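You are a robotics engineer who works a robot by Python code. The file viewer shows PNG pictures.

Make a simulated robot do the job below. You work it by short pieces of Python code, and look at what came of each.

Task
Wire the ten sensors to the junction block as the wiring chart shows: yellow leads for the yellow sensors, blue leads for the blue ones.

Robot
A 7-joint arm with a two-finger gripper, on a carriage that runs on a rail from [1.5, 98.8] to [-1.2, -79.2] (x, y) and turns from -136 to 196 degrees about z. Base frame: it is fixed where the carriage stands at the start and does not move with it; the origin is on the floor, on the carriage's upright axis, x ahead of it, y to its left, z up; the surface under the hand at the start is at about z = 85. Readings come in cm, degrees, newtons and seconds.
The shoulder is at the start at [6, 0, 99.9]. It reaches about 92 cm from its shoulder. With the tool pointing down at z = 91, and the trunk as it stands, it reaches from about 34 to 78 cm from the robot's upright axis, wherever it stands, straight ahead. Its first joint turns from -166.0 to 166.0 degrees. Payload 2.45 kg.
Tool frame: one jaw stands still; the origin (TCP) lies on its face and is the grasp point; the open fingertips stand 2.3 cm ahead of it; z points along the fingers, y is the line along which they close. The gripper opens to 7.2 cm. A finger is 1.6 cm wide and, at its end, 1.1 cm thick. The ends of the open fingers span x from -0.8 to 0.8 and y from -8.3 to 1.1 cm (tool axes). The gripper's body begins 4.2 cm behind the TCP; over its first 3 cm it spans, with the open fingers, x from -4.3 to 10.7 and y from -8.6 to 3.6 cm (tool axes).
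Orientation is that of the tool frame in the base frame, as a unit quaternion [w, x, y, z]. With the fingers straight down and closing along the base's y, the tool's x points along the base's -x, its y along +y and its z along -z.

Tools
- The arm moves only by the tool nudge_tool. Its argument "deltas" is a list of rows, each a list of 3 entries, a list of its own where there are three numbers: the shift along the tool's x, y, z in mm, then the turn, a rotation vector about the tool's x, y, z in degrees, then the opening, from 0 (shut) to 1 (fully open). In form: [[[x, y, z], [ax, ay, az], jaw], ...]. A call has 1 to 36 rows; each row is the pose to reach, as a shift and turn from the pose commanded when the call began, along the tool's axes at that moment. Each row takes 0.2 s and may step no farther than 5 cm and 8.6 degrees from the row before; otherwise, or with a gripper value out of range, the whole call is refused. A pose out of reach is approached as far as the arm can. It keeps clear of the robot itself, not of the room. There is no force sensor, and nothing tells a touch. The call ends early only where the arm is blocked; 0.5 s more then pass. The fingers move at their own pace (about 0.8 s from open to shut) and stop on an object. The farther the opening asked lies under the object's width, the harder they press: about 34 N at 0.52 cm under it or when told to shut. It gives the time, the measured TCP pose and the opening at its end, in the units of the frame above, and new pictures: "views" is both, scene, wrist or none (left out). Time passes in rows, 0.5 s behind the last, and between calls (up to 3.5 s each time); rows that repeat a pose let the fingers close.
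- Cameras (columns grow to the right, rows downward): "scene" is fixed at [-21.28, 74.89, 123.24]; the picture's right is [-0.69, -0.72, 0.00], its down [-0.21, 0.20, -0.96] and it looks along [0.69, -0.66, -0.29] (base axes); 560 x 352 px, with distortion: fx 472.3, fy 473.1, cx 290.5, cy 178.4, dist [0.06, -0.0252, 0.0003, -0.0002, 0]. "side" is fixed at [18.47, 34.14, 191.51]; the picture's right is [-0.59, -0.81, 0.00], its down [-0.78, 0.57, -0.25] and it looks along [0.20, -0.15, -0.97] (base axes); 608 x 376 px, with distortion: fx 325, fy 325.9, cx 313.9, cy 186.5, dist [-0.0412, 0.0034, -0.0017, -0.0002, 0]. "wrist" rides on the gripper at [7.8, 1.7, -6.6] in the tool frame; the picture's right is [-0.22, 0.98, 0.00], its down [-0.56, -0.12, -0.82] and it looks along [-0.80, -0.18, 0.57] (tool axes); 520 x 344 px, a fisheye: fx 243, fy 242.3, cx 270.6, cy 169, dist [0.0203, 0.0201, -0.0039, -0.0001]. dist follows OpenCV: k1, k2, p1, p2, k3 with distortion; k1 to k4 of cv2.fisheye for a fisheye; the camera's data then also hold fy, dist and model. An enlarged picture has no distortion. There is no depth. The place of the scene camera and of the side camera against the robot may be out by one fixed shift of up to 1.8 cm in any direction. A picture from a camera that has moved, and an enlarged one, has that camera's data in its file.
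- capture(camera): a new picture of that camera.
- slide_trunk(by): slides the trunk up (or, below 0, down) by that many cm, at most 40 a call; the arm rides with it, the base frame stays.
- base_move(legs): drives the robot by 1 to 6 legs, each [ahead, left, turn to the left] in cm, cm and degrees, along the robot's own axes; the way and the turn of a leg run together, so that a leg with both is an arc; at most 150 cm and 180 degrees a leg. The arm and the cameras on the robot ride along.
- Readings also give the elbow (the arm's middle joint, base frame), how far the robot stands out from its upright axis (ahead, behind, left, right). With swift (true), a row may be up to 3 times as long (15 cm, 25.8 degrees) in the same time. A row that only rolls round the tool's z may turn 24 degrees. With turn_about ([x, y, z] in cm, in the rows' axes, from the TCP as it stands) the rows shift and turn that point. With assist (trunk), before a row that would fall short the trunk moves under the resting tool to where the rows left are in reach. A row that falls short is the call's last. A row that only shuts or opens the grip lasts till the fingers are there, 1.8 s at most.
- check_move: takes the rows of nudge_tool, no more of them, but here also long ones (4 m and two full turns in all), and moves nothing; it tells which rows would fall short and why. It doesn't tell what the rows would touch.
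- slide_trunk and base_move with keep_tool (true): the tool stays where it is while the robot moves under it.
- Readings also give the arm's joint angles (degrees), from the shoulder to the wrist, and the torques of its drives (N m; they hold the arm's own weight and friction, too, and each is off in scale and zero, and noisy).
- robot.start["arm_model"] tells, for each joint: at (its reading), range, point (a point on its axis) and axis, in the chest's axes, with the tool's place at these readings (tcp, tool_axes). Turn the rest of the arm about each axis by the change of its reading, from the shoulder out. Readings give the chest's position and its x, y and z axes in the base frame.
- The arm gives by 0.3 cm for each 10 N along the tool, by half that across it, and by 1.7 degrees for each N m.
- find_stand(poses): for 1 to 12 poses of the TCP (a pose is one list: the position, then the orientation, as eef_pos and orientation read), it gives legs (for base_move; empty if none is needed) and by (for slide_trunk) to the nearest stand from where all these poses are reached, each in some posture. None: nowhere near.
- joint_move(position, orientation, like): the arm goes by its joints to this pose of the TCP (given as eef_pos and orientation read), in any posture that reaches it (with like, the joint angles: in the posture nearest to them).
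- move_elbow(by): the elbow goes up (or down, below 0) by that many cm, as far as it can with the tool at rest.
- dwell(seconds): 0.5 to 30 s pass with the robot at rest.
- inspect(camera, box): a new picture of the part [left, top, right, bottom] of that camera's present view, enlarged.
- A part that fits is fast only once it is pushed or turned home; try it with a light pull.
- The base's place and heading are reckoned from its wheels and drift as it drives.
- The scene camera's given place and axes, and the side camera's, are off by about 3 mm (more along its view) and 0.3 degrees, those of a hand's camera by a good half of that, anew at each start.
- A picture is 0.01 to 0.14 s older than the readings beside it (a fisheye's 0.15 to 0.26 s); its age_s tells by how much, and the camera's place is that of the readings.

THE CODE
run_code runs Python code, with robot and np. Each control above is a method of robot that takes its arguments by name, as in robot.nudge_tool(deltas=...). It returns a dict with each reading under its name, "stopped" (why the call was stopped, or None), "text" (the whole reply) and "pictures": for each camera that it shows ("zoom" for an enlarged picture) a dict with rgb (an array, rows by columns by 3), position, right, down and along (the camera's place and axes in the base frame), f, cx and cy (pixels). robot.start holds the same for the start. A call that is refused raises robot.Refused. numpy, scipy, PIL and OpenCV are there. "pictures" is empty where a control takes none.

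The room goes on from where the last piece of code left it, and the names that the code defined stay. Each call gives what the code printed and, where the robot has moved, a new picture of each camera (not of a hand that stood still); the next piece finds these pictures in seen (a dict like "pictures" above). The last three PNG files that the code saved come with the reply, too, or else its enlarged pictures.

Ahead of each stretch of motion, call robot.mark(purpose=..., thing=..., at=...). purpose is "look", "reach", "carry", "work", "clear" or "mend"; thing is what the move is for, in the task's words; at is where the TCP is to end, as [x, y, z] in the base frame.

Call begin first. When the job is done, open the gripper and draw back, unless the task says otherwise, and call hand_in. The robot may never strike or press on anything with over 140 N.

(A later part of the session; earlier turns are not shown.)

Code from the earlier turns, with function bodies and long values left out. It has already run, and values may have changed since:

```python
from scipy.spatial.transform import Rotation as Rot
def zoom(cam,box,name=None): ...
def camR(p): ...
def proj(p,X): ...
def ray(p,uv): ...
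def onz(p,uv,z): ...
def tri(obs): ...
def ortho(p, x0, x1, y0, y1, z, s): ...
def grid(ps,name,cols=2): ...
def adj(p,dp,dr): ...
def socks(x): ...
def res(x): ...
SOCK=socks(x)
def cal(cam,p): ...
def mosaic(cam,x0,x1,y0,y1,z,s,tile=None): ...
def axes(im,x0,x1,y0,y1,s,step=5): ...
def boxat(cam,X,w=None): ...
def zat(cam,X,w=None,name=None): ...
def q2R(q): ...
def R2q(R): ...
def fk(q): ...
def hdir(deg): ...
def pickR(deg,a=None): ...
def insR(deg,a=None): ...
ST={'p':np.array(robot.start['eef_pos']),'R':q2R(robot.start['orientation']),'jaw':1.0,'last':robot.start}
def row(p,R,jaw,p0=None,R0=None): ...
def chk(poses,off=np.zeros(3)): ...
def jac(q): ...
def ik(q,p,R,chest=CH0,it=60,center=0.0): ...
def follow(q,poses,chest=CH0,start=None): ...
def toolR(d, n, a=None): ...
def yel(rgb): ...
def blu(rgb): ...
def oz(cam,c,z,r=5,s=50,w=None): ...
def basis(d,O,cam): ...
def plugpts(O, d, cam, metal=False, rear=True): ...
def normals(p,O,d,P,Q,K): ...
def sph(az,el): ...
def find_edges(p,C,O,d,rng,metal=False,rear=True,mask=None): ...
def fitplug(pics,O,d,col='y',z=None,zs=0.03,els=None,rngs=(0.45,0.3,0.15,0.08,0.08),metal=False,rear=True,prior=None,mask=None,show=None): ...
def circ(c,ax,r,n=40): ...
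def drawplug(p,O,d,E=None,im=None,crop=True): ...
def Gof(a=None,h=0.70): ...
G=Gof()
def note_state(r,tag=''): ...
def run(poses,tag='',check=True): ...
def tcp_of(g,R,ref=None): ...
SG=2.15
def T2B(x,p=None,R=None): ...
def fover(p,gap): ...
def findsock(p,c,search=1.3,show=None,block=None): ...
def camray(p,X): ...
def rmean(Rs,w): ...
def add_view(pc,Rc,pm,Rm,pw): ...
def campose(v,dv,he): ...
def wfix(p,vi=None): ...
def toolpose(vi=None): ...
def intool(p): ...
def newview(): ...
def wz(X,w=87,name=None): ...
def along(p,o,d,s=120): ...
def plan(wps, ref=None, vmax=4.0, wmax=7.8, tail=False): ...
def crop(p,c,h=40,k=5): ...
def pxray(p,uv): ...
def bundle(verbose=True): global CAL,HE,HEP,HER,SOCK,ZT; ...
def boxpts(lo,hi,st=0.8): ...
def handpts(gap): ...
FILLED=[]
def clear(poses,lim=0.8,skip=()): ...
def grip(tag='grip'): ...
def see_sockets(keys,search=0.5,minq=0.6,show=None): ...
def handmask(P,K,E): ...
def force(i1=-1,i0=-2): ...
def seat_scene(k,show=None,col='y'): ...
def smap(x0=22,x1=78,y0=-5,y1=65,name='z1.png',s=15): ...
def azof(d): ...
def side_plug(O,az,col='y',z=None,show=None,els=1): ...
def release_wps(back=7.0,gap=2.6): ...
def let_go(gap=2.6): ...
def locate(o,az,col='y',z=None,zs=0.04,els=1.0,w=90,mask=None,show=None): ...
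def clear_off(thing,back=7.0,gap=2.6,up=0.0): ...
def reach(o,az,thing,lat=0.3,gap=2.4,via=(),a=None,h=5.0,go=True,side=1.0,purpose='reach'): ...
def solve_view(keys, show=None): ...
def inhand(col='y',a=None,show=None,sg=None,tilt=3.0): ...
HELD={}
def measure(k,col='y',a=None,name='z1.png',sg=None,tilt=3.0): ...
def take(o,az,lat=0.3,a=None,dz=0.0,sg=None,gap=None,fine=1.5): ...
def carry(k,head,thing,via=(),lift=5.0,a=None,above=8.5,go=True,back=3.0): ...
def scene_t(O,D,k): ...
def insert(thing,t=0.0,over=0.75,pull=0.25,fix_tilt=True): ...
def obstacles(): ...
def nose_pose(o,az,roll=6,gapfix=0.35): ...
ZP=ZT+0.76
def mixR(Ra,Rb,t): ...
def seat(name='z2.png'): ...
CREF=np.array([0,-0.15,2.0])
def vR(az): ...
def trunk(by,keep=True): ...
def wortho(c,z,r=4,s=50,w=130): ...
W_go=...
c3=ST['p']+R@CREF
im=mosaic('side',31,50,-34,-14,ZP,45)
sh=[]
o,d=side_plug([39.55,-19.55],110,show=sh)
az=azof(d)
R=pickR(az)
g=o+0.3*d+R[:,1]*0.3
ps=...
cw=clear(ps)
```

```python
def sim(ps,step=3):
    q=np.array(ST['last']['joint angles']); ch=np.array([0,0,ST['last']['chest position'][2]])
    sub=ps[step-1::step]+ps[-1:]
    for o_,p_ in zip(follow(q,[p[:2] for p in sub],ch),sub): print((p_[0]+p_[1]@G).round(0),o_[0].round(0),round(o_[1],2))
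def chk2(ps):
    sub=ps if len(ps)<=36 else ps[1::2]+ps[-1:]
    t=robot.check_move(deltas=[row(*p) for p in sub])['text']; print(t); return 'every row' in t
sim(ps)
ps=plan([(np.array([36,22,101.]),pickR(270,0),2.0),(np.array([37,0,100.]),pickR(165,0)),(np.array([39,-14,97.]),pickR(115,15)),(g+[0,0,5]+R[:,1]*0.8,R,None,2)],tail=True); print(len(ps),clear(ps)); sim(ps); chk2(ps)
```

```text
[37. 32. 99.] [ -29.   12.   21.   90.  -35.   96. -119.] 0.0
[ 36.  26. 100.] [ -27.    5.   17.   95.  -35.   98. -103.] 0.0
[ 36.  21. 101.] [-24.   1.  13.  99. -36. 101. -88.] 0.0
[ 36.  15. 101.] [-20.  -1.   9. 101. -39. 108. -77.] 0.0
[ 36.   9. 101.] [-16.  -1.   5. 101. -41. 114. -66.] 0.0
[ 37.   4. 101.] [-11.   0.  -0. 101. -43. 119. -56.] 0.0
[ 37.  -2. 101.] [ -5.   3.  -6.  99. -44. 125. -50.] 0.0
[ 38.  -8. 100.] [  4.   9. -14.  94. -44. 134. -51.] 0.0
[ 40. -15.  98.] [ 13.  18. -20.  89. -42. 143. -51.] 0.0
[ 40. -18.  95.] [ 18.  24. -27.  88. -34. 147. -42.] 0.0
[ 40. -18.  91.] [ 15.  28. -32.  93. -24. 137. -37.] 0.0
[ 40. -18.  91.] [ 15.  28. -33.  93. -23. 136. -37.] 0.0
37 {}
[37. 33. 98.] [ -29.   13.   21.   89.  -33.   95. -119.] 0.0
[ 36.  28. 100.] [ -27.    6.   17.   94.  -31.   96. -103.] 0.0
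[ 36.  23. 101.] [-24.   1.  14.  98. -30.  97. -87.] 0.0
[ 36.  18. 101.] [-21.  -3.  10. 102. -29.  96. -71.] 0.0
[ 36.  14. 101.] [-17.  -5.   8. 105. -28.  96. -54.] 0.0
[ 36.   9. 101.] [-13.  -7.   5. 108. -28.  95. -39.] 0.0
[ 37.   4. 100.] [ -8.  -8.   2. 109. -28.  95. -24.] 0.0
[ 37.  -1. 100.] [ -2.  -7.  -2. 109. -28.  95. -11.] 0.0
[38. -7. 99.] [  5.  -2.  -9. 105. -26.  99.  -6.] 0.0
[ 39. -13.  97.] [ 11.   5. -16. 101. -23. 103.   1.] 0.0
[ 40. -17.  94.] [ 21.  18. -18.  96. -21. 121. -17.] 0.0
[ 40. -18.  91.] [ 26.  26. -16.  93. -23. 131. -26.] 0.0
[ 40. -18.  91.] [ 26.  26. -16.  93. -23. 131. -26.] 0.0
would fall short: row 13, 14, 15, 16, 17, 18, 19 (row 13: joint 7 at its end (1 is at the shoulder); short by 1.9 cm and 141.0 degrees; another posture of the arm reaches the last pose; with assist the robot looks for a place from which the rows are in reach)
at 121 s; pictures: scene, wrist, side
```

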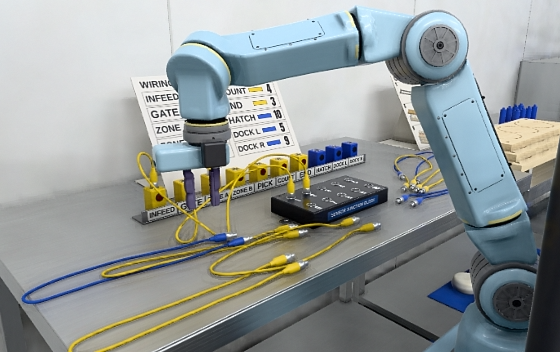

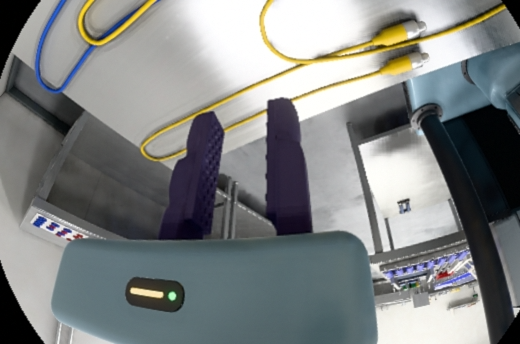

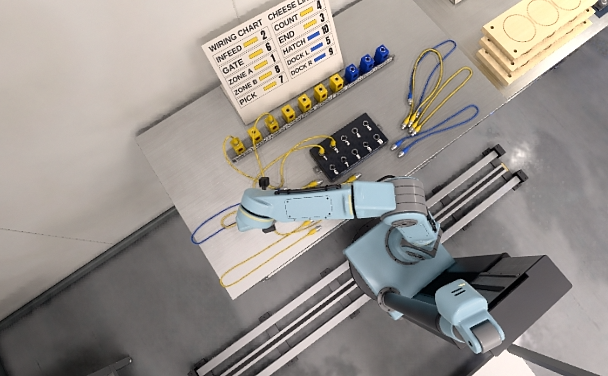

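```python
def run(poses,tag='',check=True):
    r=None; poses=list(poses)
    while poses:
        n=min(36,len(poses))
        big=[i for i in range(n) if np.degrees(Rot.from_matrix(ST['R'].T@poses[i][1]).magnitude())>168]
        if big: n=big[0]
        part,poses=poses[:n],poses[n:]; rows=[row(*p) for p in part]
        if check and len(rows)>3:
            c=robot.check_move(deltas=rows)
            if 'every row' not in c['text']: print('CHECK:',c['text']); raise RuntimeError('out of reach')
        r=robot.nudge_tool(deltas=rows)
        ST['p'],ST['R'],ST['jaw']=part[-1][0].copy(),part[-1][1].copy(),part[-1][2]
        if r['stopped']:
            note_state(r,tag); print(r['text']); raise RuntimeError('stopped')
    note_state(r,tag); return r
ps=plan([(np.array([36,20,101.]),pickR(265,0),2.0),(np.array([37,-2,100.]),pickR(172,3)),(np.array([39,-14,96.]),pickR(125,25)),(g+[0,0,5]+R[:,1]*0.8,R,None,2)],tail=True); cw=clear(ps); print(len(ps),cw); assert not cw
run(ps,'reach'); newview()
sh=[]; o,d=locate(o,az,show=sh,w=110)
grid([sh[0],wortho(o,ZP,4,50)],'z1.png')
```

```text
35 {}
[reach] t=128.6 stop=None tcp=[ 41.34 -19.09  92.39] dpos=[-0.16  0.1   0.16] drot=[ 0.24 -0.07 -0.22] gap=2.04 q=[ 25.  26. -18.  94. -23. 132. -27.] chestz=81.94
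wrist [ 39.23 -19.45  85.71] 111.8 el -0.0 (36, 0.19) moved [-0.29 -0.28 -0.03]
at 129 s; pictures: scene, wrist, side, z1.png
```

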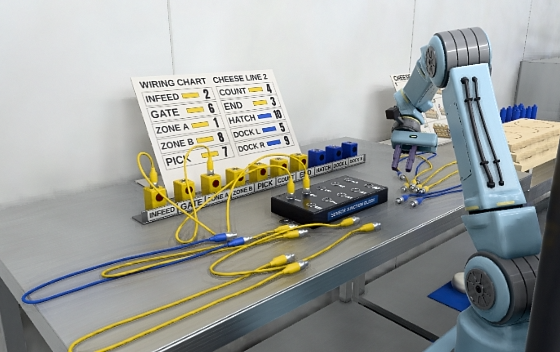

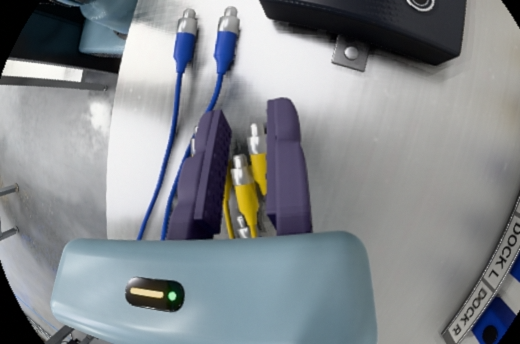

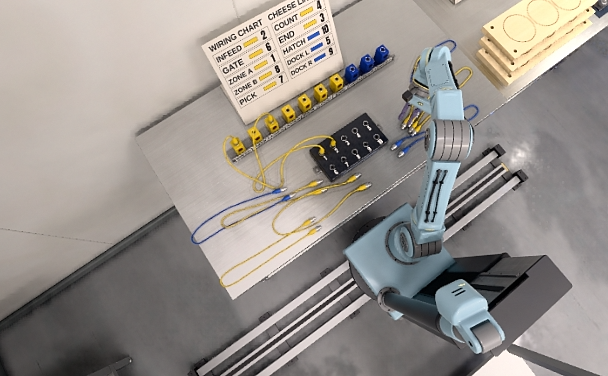

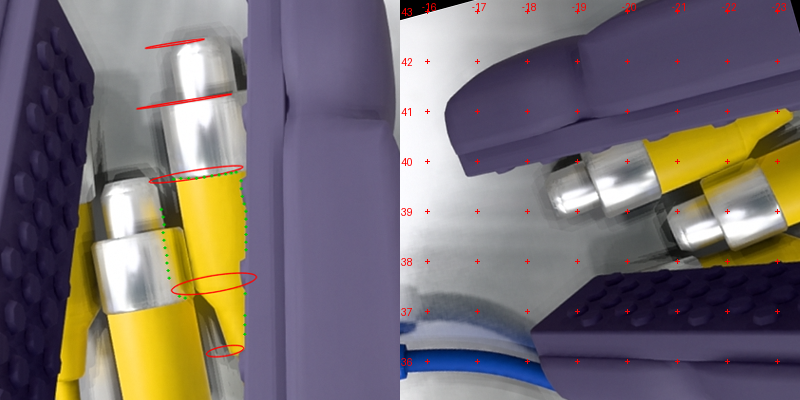

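```python
def pinch_slide(o,az,o2,az2,s=0.0,lat=0.3,dz=0.0,gap2=2.3,a=None,via=()):
    Ga=Gof(a); R=pickR(az,a); g=np.array(o)-s*hdir(az)+R[:,1]*lat+[0,0,dz]
    ps=plan([(g+[0,0,2.1],R,None,2.0),(g,R,None,0.8)],ref=Ga)
    print('pinch',{k:v for k,v in clear(ps,0.8).items() if k not in(('fix','table'),('mov','table'))})
    run(ps+[ps[-1],(ps[-1][0],R,0.0)],'pinch',check=False); assert 0.6<ST['last']['finger_gap']<1.6
    R2=pickR(az2,a); g2=np.array(o2)-s*hdir(az2)
    ps=plan((list(via) or [(0.5*(g+g2)+[0,0,0.3],mixR(R,R2,.5),None,1.5)])+[(g2,R2,None,1.5)],ref=Ga); pe=ps[-1][0]
    back=pe-(SG-s)*hdir(az2)+R2[:,1]*0.4
    ps+=[(pe+R2[:,1]*0.1,R2,gap2/7.2),(pe+R2[:,1]*0.4+[0,0,.1],R2,gap2/7.2),(0.5*(pe+back)+R2[:,1]*0.2+[0,0,.2],R2,gap2/7.2),(back+[0,0,.1],R2,gap2/7.2),(back,R2,gap2/7.2)]
    print('slide',{k:v for k,v in clear(ps,0.8).items() if k not in(('fix','table'),('mov','table'))})
    run(ps,'slide'); newview()
o=np.array([39.55,-19.26,ZP]); o2=np.array([43.0,-17.8,ZP])
pinch_slide(o,110,o2,103,s=-0.05)
sh=[]; o,d=locate(o2,103,show=sh,w=110); pt,Rt=toolpose(); print(Rt.T@(o-SG*d-pt)-G)
grid([sh[0],zat('scene',o,60)],'z1.png')
```

```text
pinch {}
[pinch] t=130.8 stop=None tcp=[ 40.99 -19.7   87.31] dpos=[0.13 0.16 0.07] drot=[-0.01  0.19  0.18] gap=1.32 q=[ 24.  29. -21.  99. -15. 121. -25.] chestz=81.94
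slide {}
[slide] t=132.9 stop=None tcp=[ 44.87 -20.58  87.34] dpos=[0.05 0.09 0.1 ] drot=[ 0.18 -0.02 -0.19] gap=2.3 q=[ 24.  32. -21.  93. -10. 123. -19.] chestz=81.94
wrist [ 43.05 -17.93  85.77] 101.6 el -0.6 (49, 0.27) moved [ 0.05 -0.13  0.02]
[-0.11 -0.48 -0.1 ]
at 133 s; pictures: scene, wrist, side, z1.png
```

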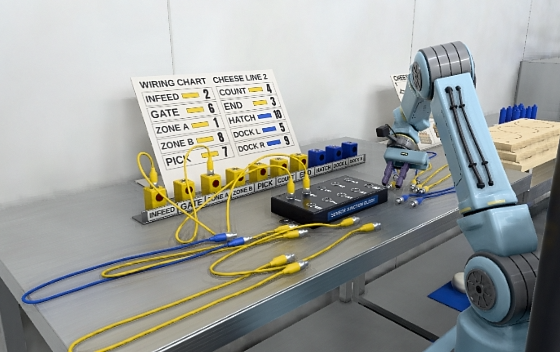

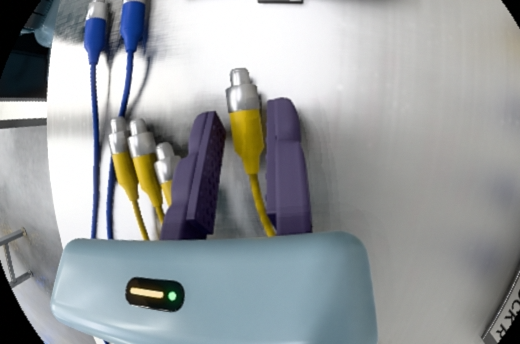

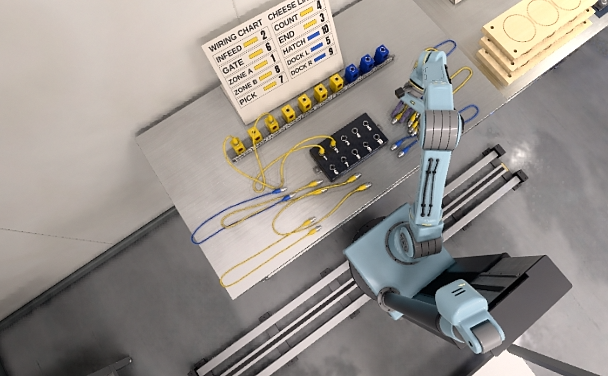

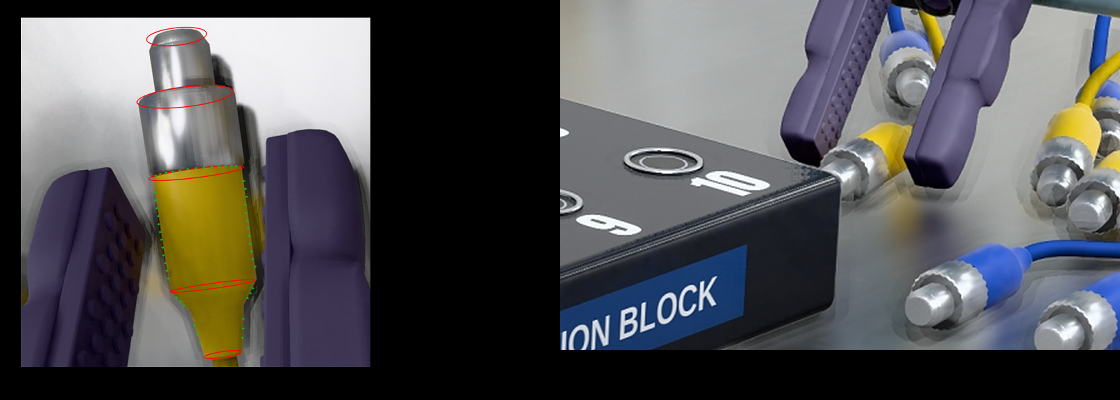

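```python
def close(): 
    grip(); assert 1.15<ST['last']['finger_gap']<1.5
def meas(k,col='y',**kw):
    measure(k,col,**kw); t,s1,s2,_=scene_t(HELD['O'],HELD['D'],k); print(' scene t',round(t,2),round(float(s1),1),round(float(s2),1))
close()
Ra=ST['R']; Rb=insR(0)
carry('COUNT',0,'yellow lead, first plug to the COUNT sensor',lift=7,via=[(np.array([54.,-16,101]),mixR(Ra,Rb,0.55))])
meas('COUNT')
```

```text
[grip] t=133.7 stop=None tcp=[ 44.85 -20.59  87.36] dpos=[0.03 0.08 0.12] drot=[ 0.35  0.04 -0.26] gap=1.31 q=[ 24.  32. -21.  93. -10. 123. -19.] chestz=81.94
rows 23 way {} seated {}
[carry] t=138.7 stop=None tcp=[64.39 -1.97 96.69] dpos=[ 0.03 -0.09  0.1 ] drot=[ 0.15  0.18 -0.06] gap=1.31 q=[ -2.  16.  -5. 100.   4.  23. -16.] chestz=81.9
 sock COUNT [-0.08 -0.03  0.  ] 0.525 1.0 used
 sock PICK [-0.13 -0.09  0.  ] 0.522 1.0 used
 sock END [-0.07  0.03  0.  ] 0.522 1.0 used
 view dv [ 0.    0.04  0.04  0.05 -0.   -0.03] true-cmd [ 0.02 -0.02  0.12] res 0.6
 in hand: s 2.1 n -0.102 y -0.641 tilt n,y [-0.13  0.3 ] (40, 0.09)
 collar-socket [0.01 0.09 2.31] tip [0.01 0.09 1.41] axis [-0.004, 0.007, -1.0]
 scene t -0.04 22.4 4.5
at 139 s; pictures: scene, wrist, side, z1.png
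```

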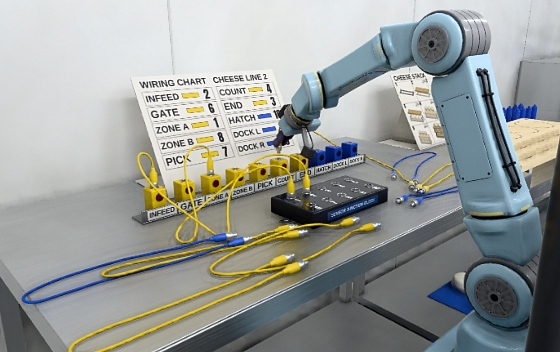

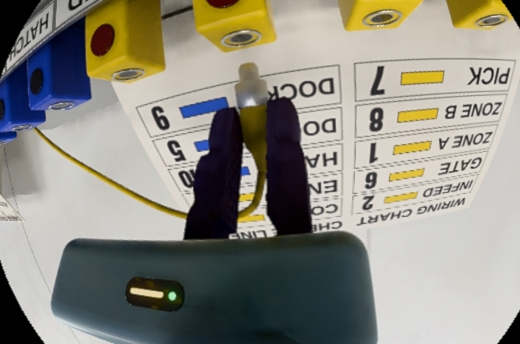

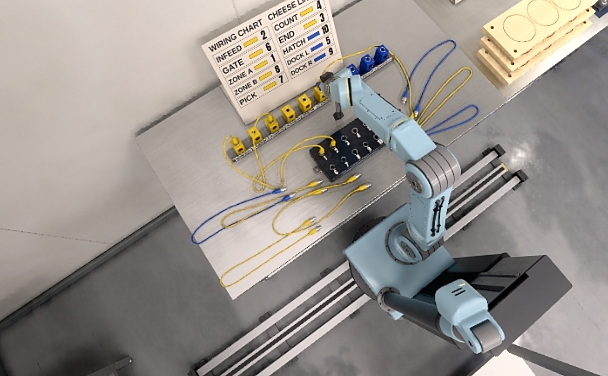

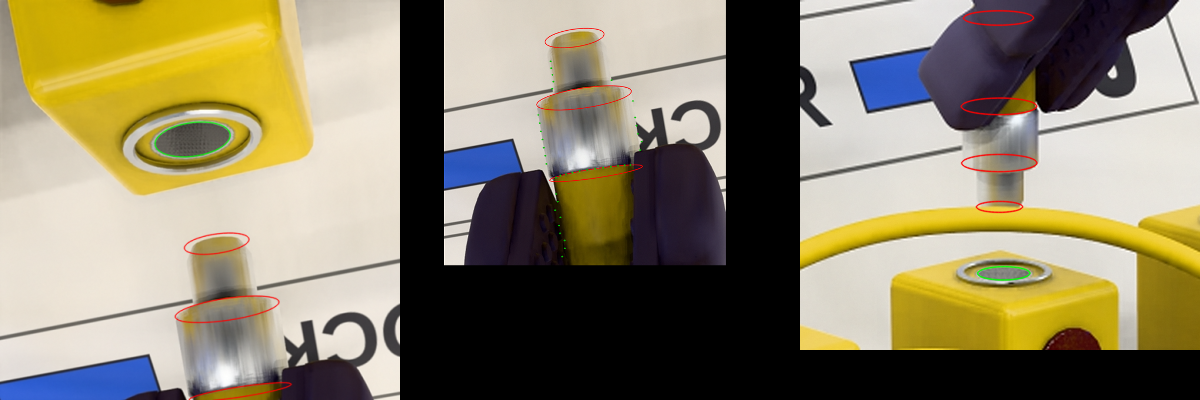

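```python
insert('push the yellow plug home in COUNT and try it',t=-0.02)
smap(22,72,-60,0,s=16)
```

```text
[insert] t=141.2 stop=None tcp=[64.28 -2.06 94.44] dpos=[-0.09 -0.09 -0.08] drot=[-0.17  0.23 -0.19] gap=1.31 q=[ -2.  17.  -5. 102.   5.  19. -16.] chestz=81.85
at 141 s; pictures: scene, wrist, side, z2.png, z1.png
```

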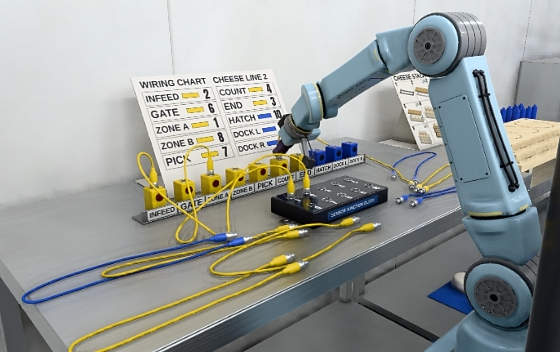

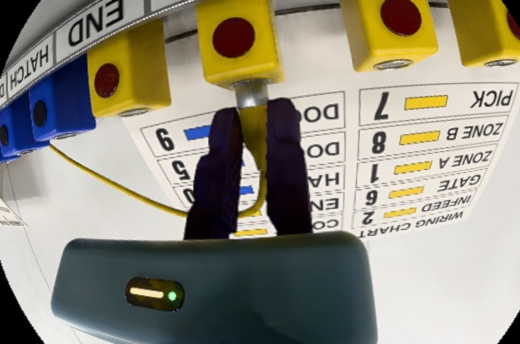

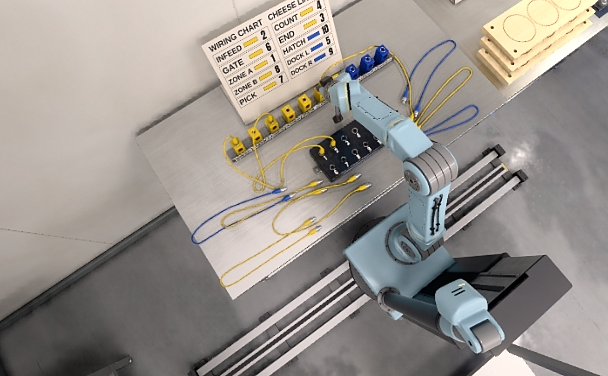

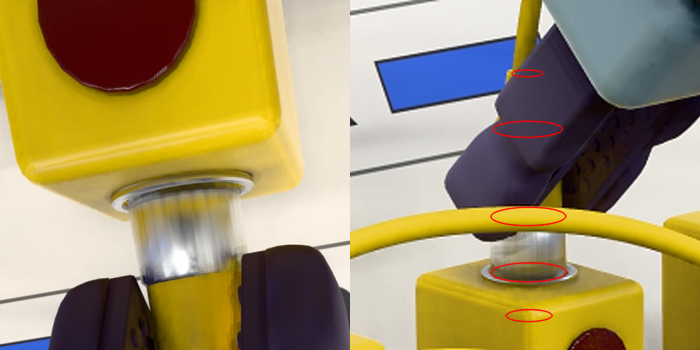

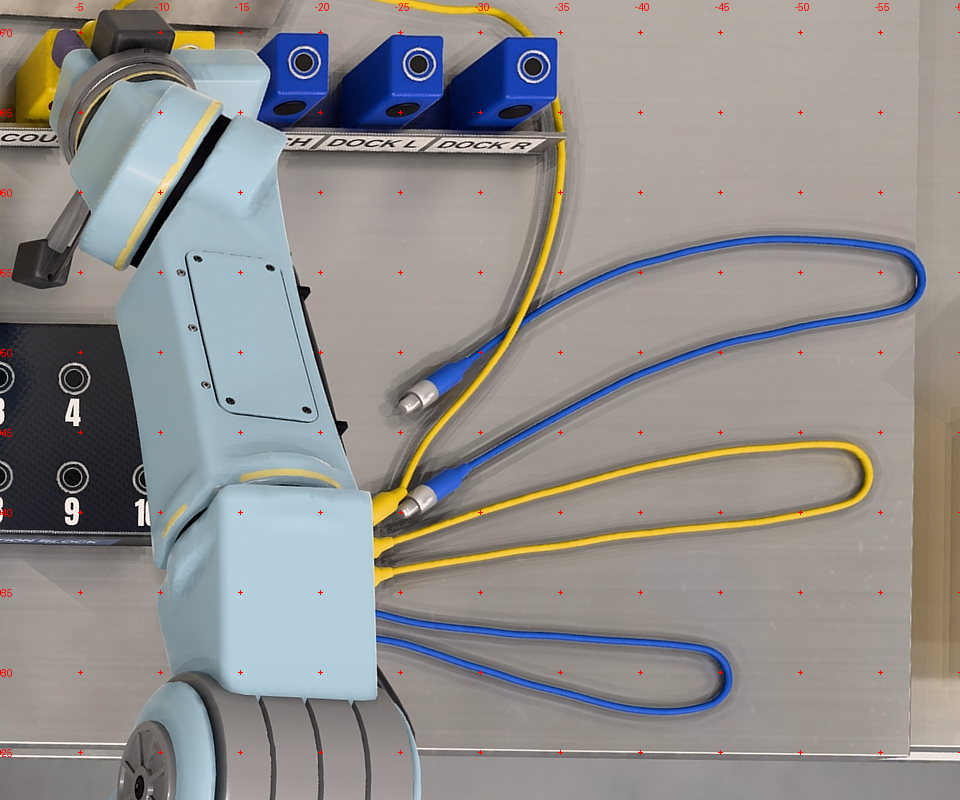

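```python
FILLED.append('COUNT')
clear_off('yellow plug in the COUNT sensor',gap=2.4)
o=np.array([38.75,-21.8,ZP])
reach(o,112,'COUNT lead, second plug',lat=0.3,gap=2.4,side=1.3,via=[(np.array([50,-13,99.]),mixR(ST['R'],pickR(112),0.45))])
grid([wortho(o+[0.5,-1.5,0],ZP+0.1,5,55,150),zat('scene',o,45),zat('scene',[66,-18,92],110),zat('side',[66,-18,92],90)],'z1.png')
```

```text
[clear] t=142.8 stop=None tcp=[59.4  -1.57 99.42] dpos=[-0.02  0.1  -0.05] drot=[ 0.26 -0.03 -0.02] gap=2.43 q=[ -4.   8.  -7. 106.   1.  25. -15.] chestz=81.89
rows 19 way {} grasp {}
[reach] t=146.8 stop=None tcp=[ 42.09 -23.79  92.34] dpos=[-0.02  0.11  0.1 ] drot=[-0.06  0.13  0.03] gap=2.43 q=[ 27.  31. -22.  86. -30. 141. -38.] chestz=81.89
at 147 s; pictures: scene, wrist, side, z1.png
```

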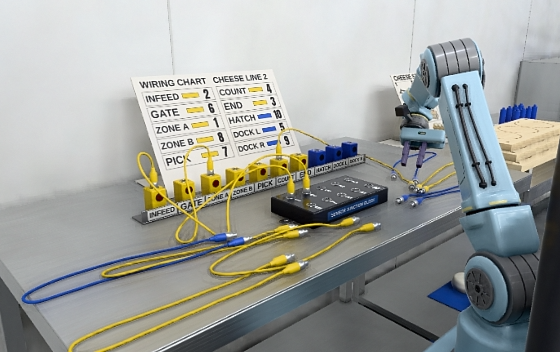

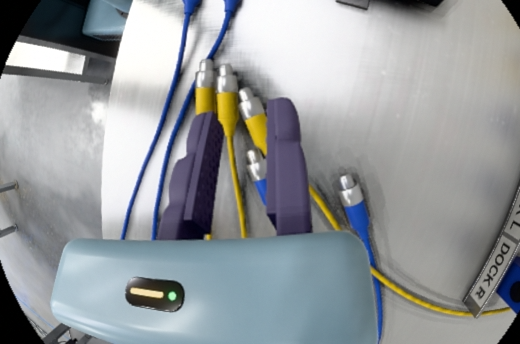

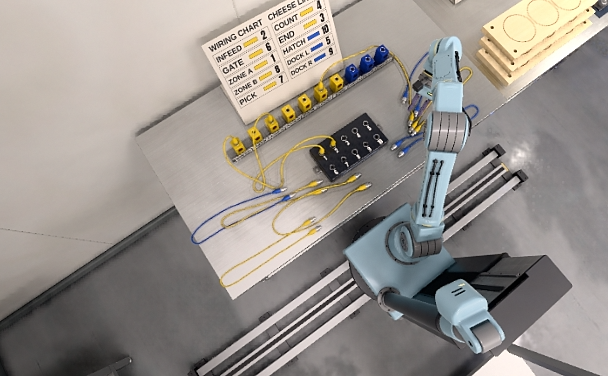

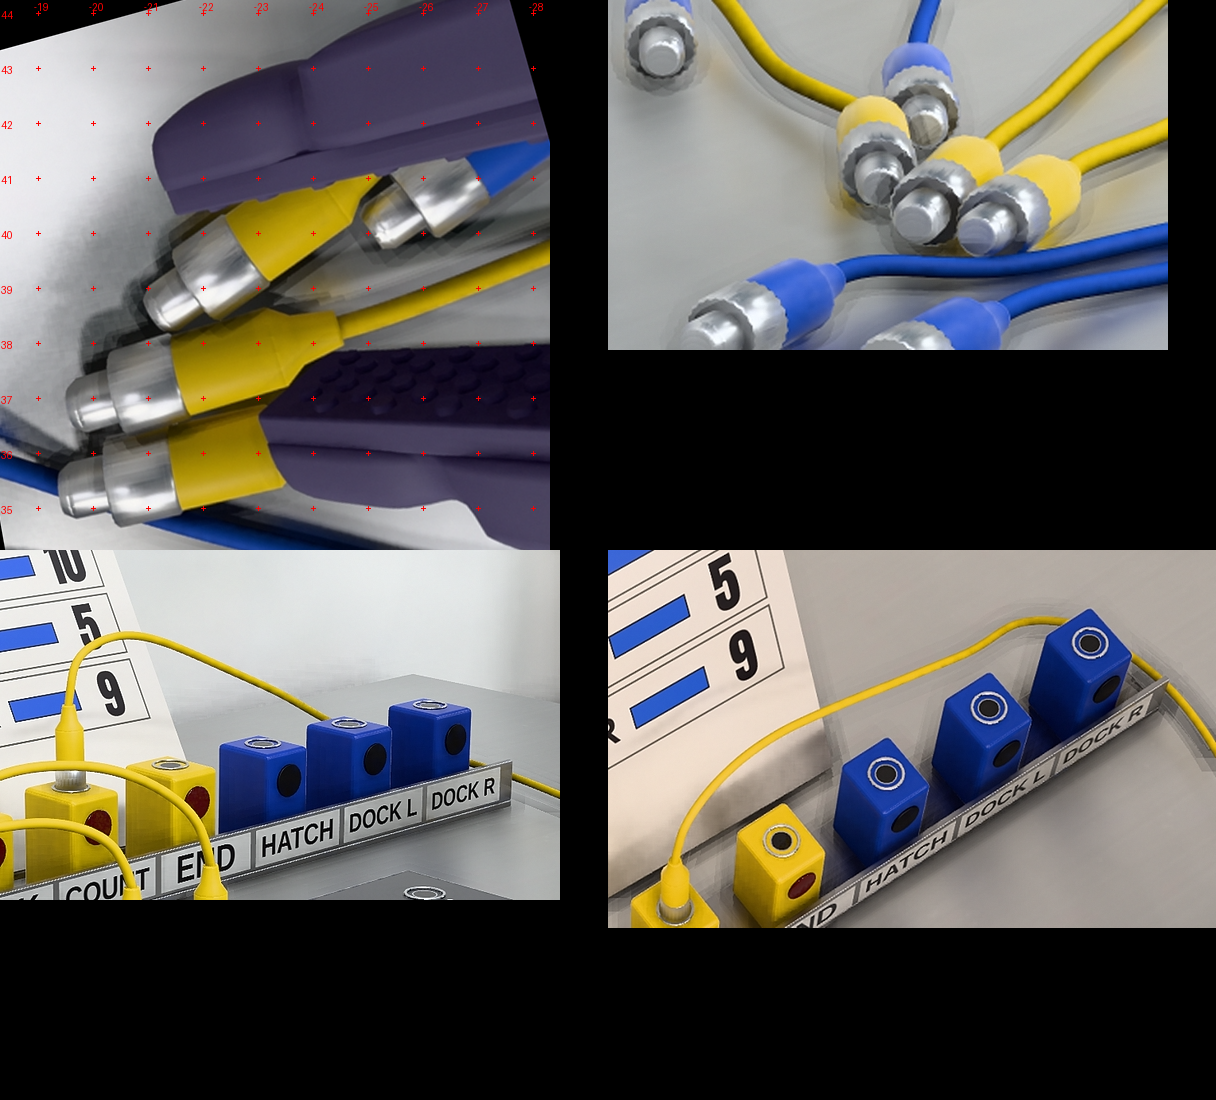

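```python
sh=[]
p=wz([39.8,-23,ZP],110); ps_=zat('scene',[39.8,-23,ZP],40)
mk=lambda P,K,E:(K==2)|((P-np.array([39.05,-21.9,ZP]))@hdir(37.5)<0)
o,d,qq=fitplug([p],[39.05,-21.9,ZP],hdir(127.5),z=ZP,zs=0.1,els=4,metal=True,mask=lambda P,K,E:mk(P,K,E)|(K>=3),rngs=(.2,.15,.1,.06),show=sh); print(o,azof(d),d,qq)
sh.append(drawplug(ps_,o,d))
o4,d4,qq=fitplug([p],[37.05,-20.4,ZP],hdir(106),z=ZP,els=1,rngs=(.2,.15,.1,.06),show=sh); print(o4,azof(d4),qq)
o3=np.array([40.45,-25.85,ZP]); d3=hdir(124); im=drawplug(p,o3,d3,crop=False); sh.append(im[60:460,60:460]); sh.append(drawplug(ps_,o3,d3))
def plugdist(X,o,d):
    s_=-(X-o)@d; r=np.linalg.norm(X-o+s_[:,None]*d,axis=1)
    ss=np.r_[np.linspace(-.91,-.01,10),np.linspace(0,4.13,42),np.linspace(4.14,7,15)]; rr=np.interp(ss,[-.91,-.75,-.01,0,1.17,1.18,2.98,3.35,4.13,4.14,7],[.33,.46,.46,.75,.75,.7,.7,.44,.31,.21,.21])
    return np.min(np.hypot(s_[:,None]-ss,np.maximum(r[:,None]-rr,0)),1)-np.where((s_>-.91)&(s_<7),np.maximum(np.interp(s_,ss,rr)-r,0),0)
F=boxpts([-.8,-1.1,-1],[.8,0,2.3],.1)
for az_ in(120,127,135):
  for sg in(1.8,2.0,2.2,2.4):
    R=pickR(az_); g=o-sg*d; g[2]=ZP; X=(F+[0,-0.73-0.85,0]-G)@R.T+g
    print(az_,sg,[round(float(plugdist(X,a_,b_).min()),2) for a_,b_ in((o,d),(o4,d4),(o3,d3))])
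grid(sh,'z1.png',3)
```

```text
[ 39.08 -21.84  85.86] 124.56293476748452 [-0.57  0.82  0.01] (53, 0.24)
[ 37.05 -20.5   85.76] 107.32143261797427 (49, 0.24)
120 1.8 [0.03, -0.42, 0.31]
120 2.0 [0.03, -0.32, 0.16]
120 2.2 [0.05, -0.24, 0.03]
120 2.4 [0.08, -0.16, -0.12]
127 1.8 [0.12, -0.36, 0.21]
127 2.0 [0.12, -0.33, 0.07]
127 2.2 [0.12, -0.24, -0.1]
127 2.4 [0.13, -0.16, -0.25]
135 1.8 [-0.01, -0.32, 0.08]
135 2.0 [-0.0, -0.27, -0.04]
135 2.2 [0.04, -0.11, -0.25]
135 2.4 [0.07, -0.04, -0.36]
at 147 s; pictures: z1.png
```

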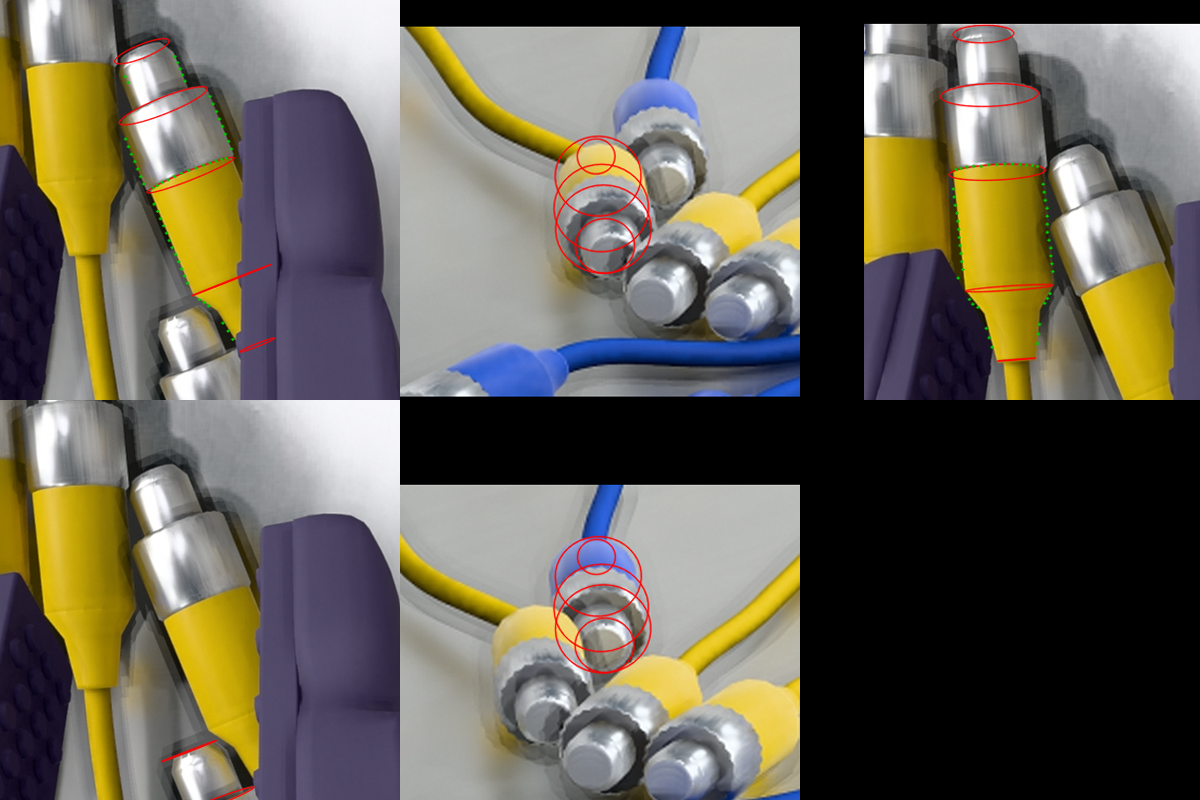

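```python
R=pickR(122); g=o-2.2*d+R[:,1]*0.92; g[2]=ZP+0.05
ps=plan([(g+[0,0,2.0],R,None,2.0),(g,R,None,0.5)],tail=True); run(ps,'down',check=False); newview()
print(force())
sh=[]; o,d=locate(o,azof(d),show=sh,w=110,zs=0.3,els=5); pt,Rt=toolpose(); print(Rt.T@(o-SG*d-pt)-G)
grid([wz(g,130),zat('scene',o,40)],'z1.png')
```

```text
[down] t=148.8 stop=None tcp=[ 42.29 -23.54  87.38] dpos=[0.   0.14 0.09] drot=[-0.01 -0.03 -0.19] gap=2.43 q=[ 25.  35. -21.  88. -28. 132. -40.] chestz=81.89
[ 2.16 -0.05 -2.07]
wrist [ 39.16 -21.81  85.77] 126.3 el -1.8 (49, 0.11) moved [ 0.08  0.03 -0.09]
[ 0.01 -0.82  0.04]
at 149 s; pictures: scene, wrist, side, z1.png
```

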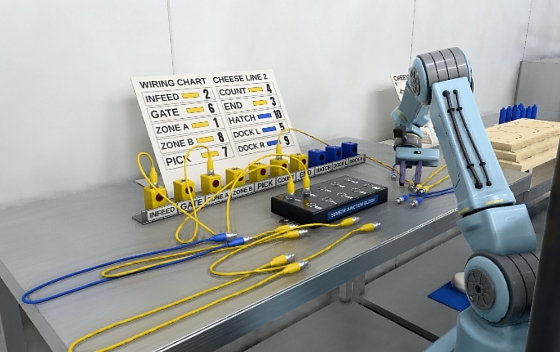

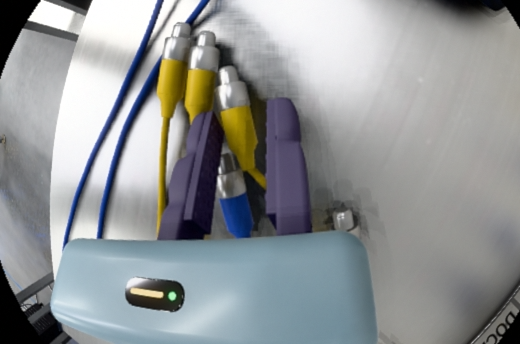

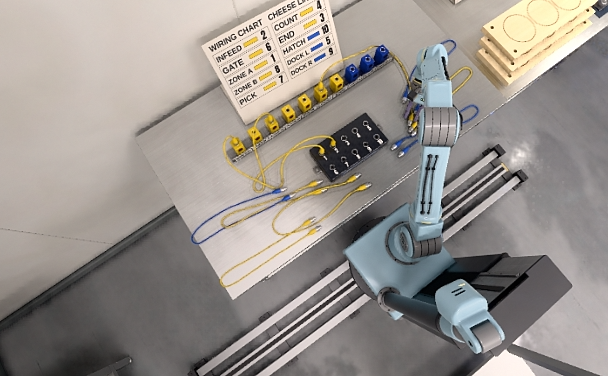

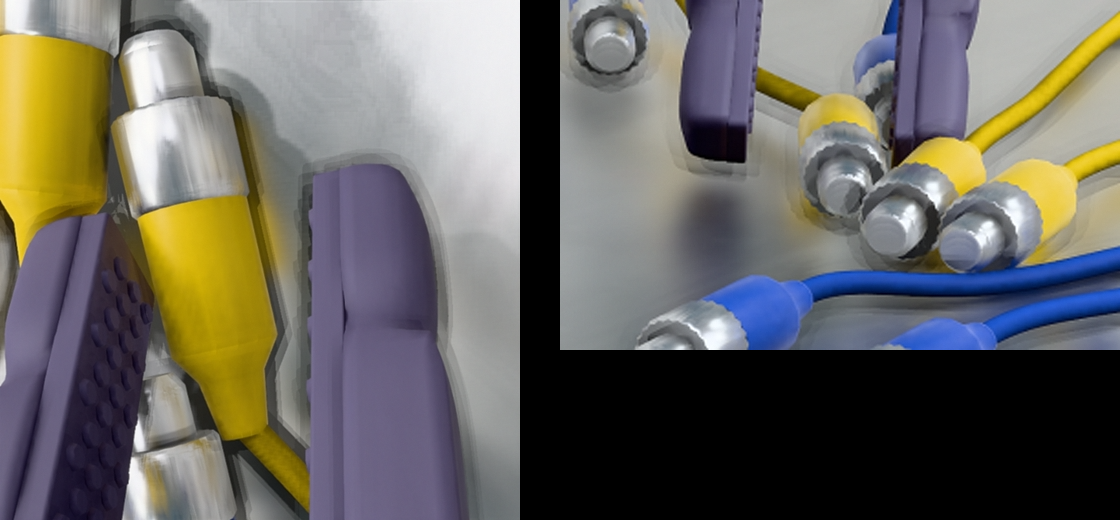

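```python
close()
Ra=ST['R']; Rb=insR(0); g=ST['p']+Ra@G
Rtop=Rot.from_rotvec(np.radians([0,-12,0])).as_matrix()@insR(-15); print(Rtop[:,2])
robot.mark(purpose='carry',thing='COUNT lead, second plug to port 4, lifting its cable over the sensors',at=tcp_of(SOCK[4]+[0,0,SG],insR(10)))
ps=plan([(g+[0,0,6],Ra,None,2.5),(np.array([47,-31,106.]),mixR(Ra,Rtop,.55)),(np.array([51,-34,126.]),Rtop)]); print(len(ps),clear(ps[2:])); run(ps,'high')
grid([zoom('scene',[250,0,500,200]),zoom('side',[300,10,480,140])],'z1.png')
```

```text
[grip] t=149.8 stop=None tcp=[ 42.28 -23.54  87.39] dpos=[-0.01  0.14  0.1 ] drot=[-0.05 -0.   -0.28] gap=1.34 q=[ 25.  34. -21.  88. -28. 132. -40.] chestz=81.89
[ 0.82 -0.18 -0.55]
18 {}
[high] t=154.4 stop=None tcp=[ 49.46 -32.85 126.98] dpos=[-0.09  0.06  0.2 ] drot=[ 0.16 -0.02 -0.29] gap=1.34 q=[ 35.  14. -16.  53.  14.  79. -55.] chestz=81.89
at 156 s; pictures: scene, wrist, side, z1.png
```

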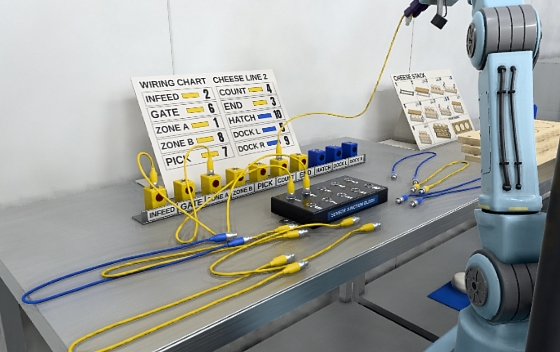

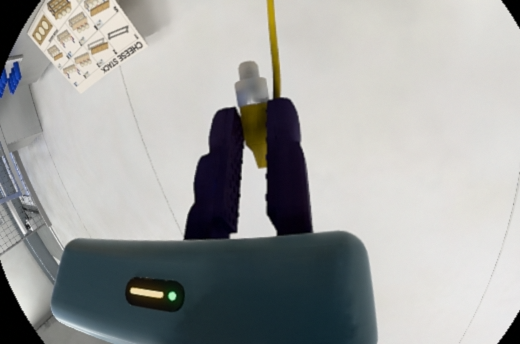

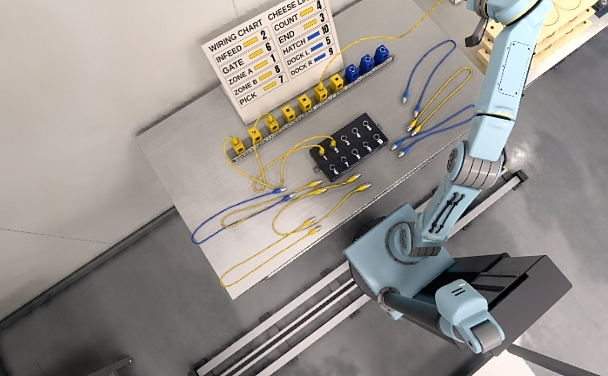

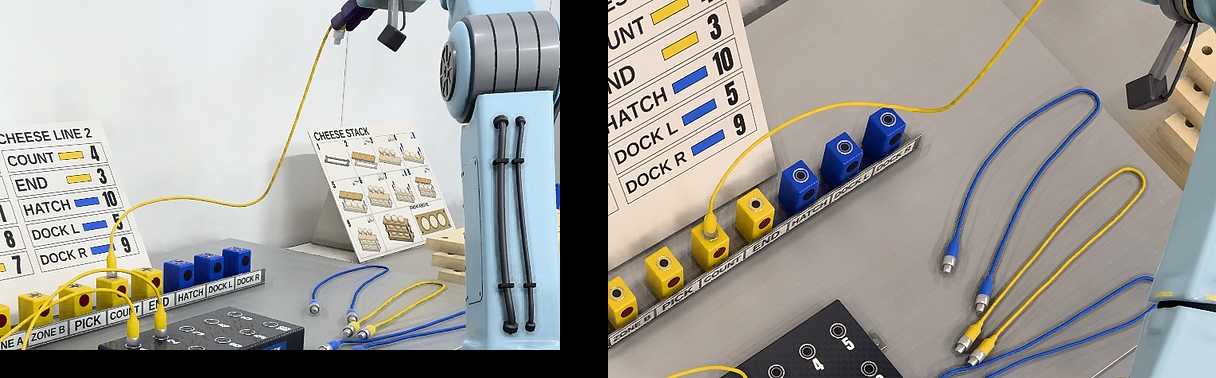

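```python
def land(k,head,via,a=None,above=7.5,back=2.0):
    Ga=Gof(a); Ri=insR(head,a); s0=SOCK[k]+hdir(head)*0.1
    ps=plan(list(via)+[(s0-hdir(head)*back+[0,0,above],Ri),(s0+[0,0,4.3],Ri,None,2.0)],ref=Ga,tail=True)
    cw=clear(ps); print('rows',len(ps),'way',cw,'seated',clear([(s0+[0,0,SG]-Ri@Ga,Ri,2.6/7.2)],0.7)); assert all(v[0]>0.3 for v in cw.values())
    run(ps,'carry'); newview()
land(4,15,[(np.array([41,-26,116.]),mixR(Rtop,insR(15),.4),None,3),(np.array([42,-15,102.]),mixR(Rtop,insR(15),.8),None,3)])
meas(4)
```

```text
rows 20 way {} seated {}
[carry] t=160.5 stop=None tcp=[46.14 -3.12 94.14] dpos=[0.14 0.08 0.14] drot=[ 0.21 -0.03  0.13] gap=1.34 q=[ 17.  -6.   4. 131.  51.  28. -84.] chestz=81.89
 sock 4 [-0.45 -0.07  0.  ] 0.502 1.0 used
 sock 3 [-0.46 -0.29  0.  ] 0.502 1.0 used
 sock 5 [-0.44  0.14  0.  ] 0.502 1.0 used
 view dv [-0.07  0.05  0.22  0.02  0.   -0.  ] true-cmd [-0.    0.06  0.31] res 3.1
 in hand: s 2.22 n 0.042 y -0.642 tilt n,y [-1.37 -0.02] (48, 0.07)
 collar-socket [0.07 0.18 2.39] tip [0.05 0.17 1.49] axis [-0.022, -0.004, -1.0]
 scene t 0.18 19.2 4.9
at 161 s; pictures: scene, wrist, side, z1.png
```

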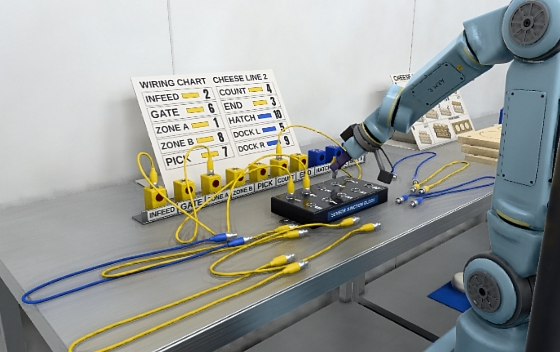

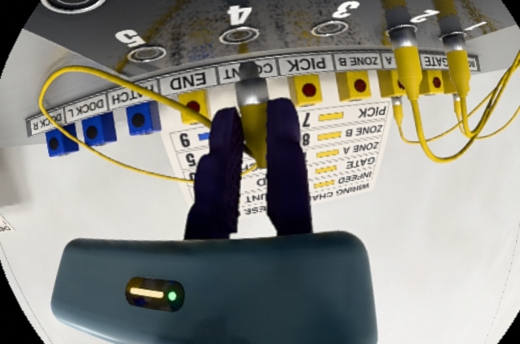

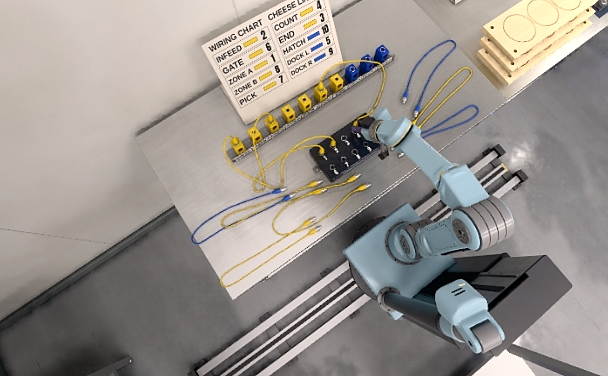

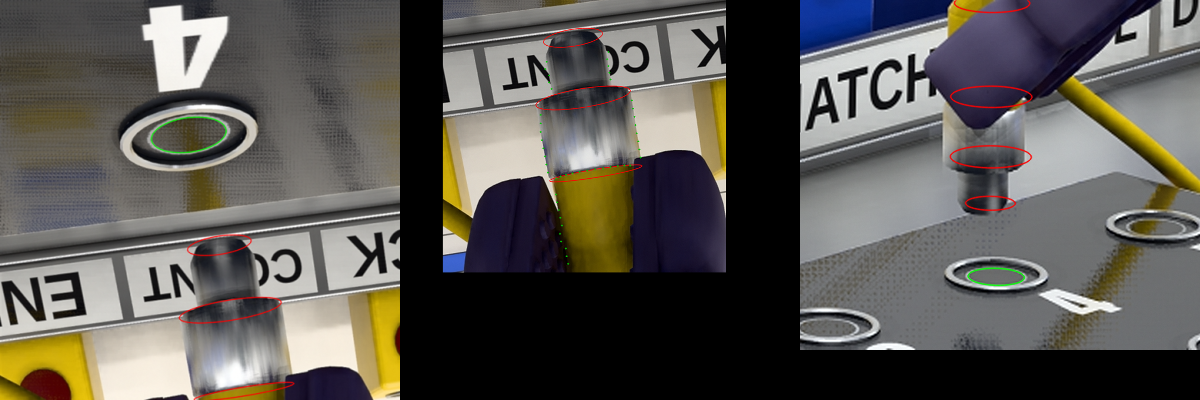

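```python
insert('push the yellow plug home in port 4 and try it',t=0.15)
smap(22,72,-60,0,s=16)
```

```text
[insert] t=163.1 stop=None tcp=[45.73 -3.32 91.88] dpos=[-0.07  0.06 -0.01] drot=[ 0.06 -0.21 -0.06] gap=1.34 q=[ 16.  -4.   2. 134.  62.  25. -94.] chestz=81.85
at 163 s; pictures: scene, wrist, side, z2.png, z1.png
```

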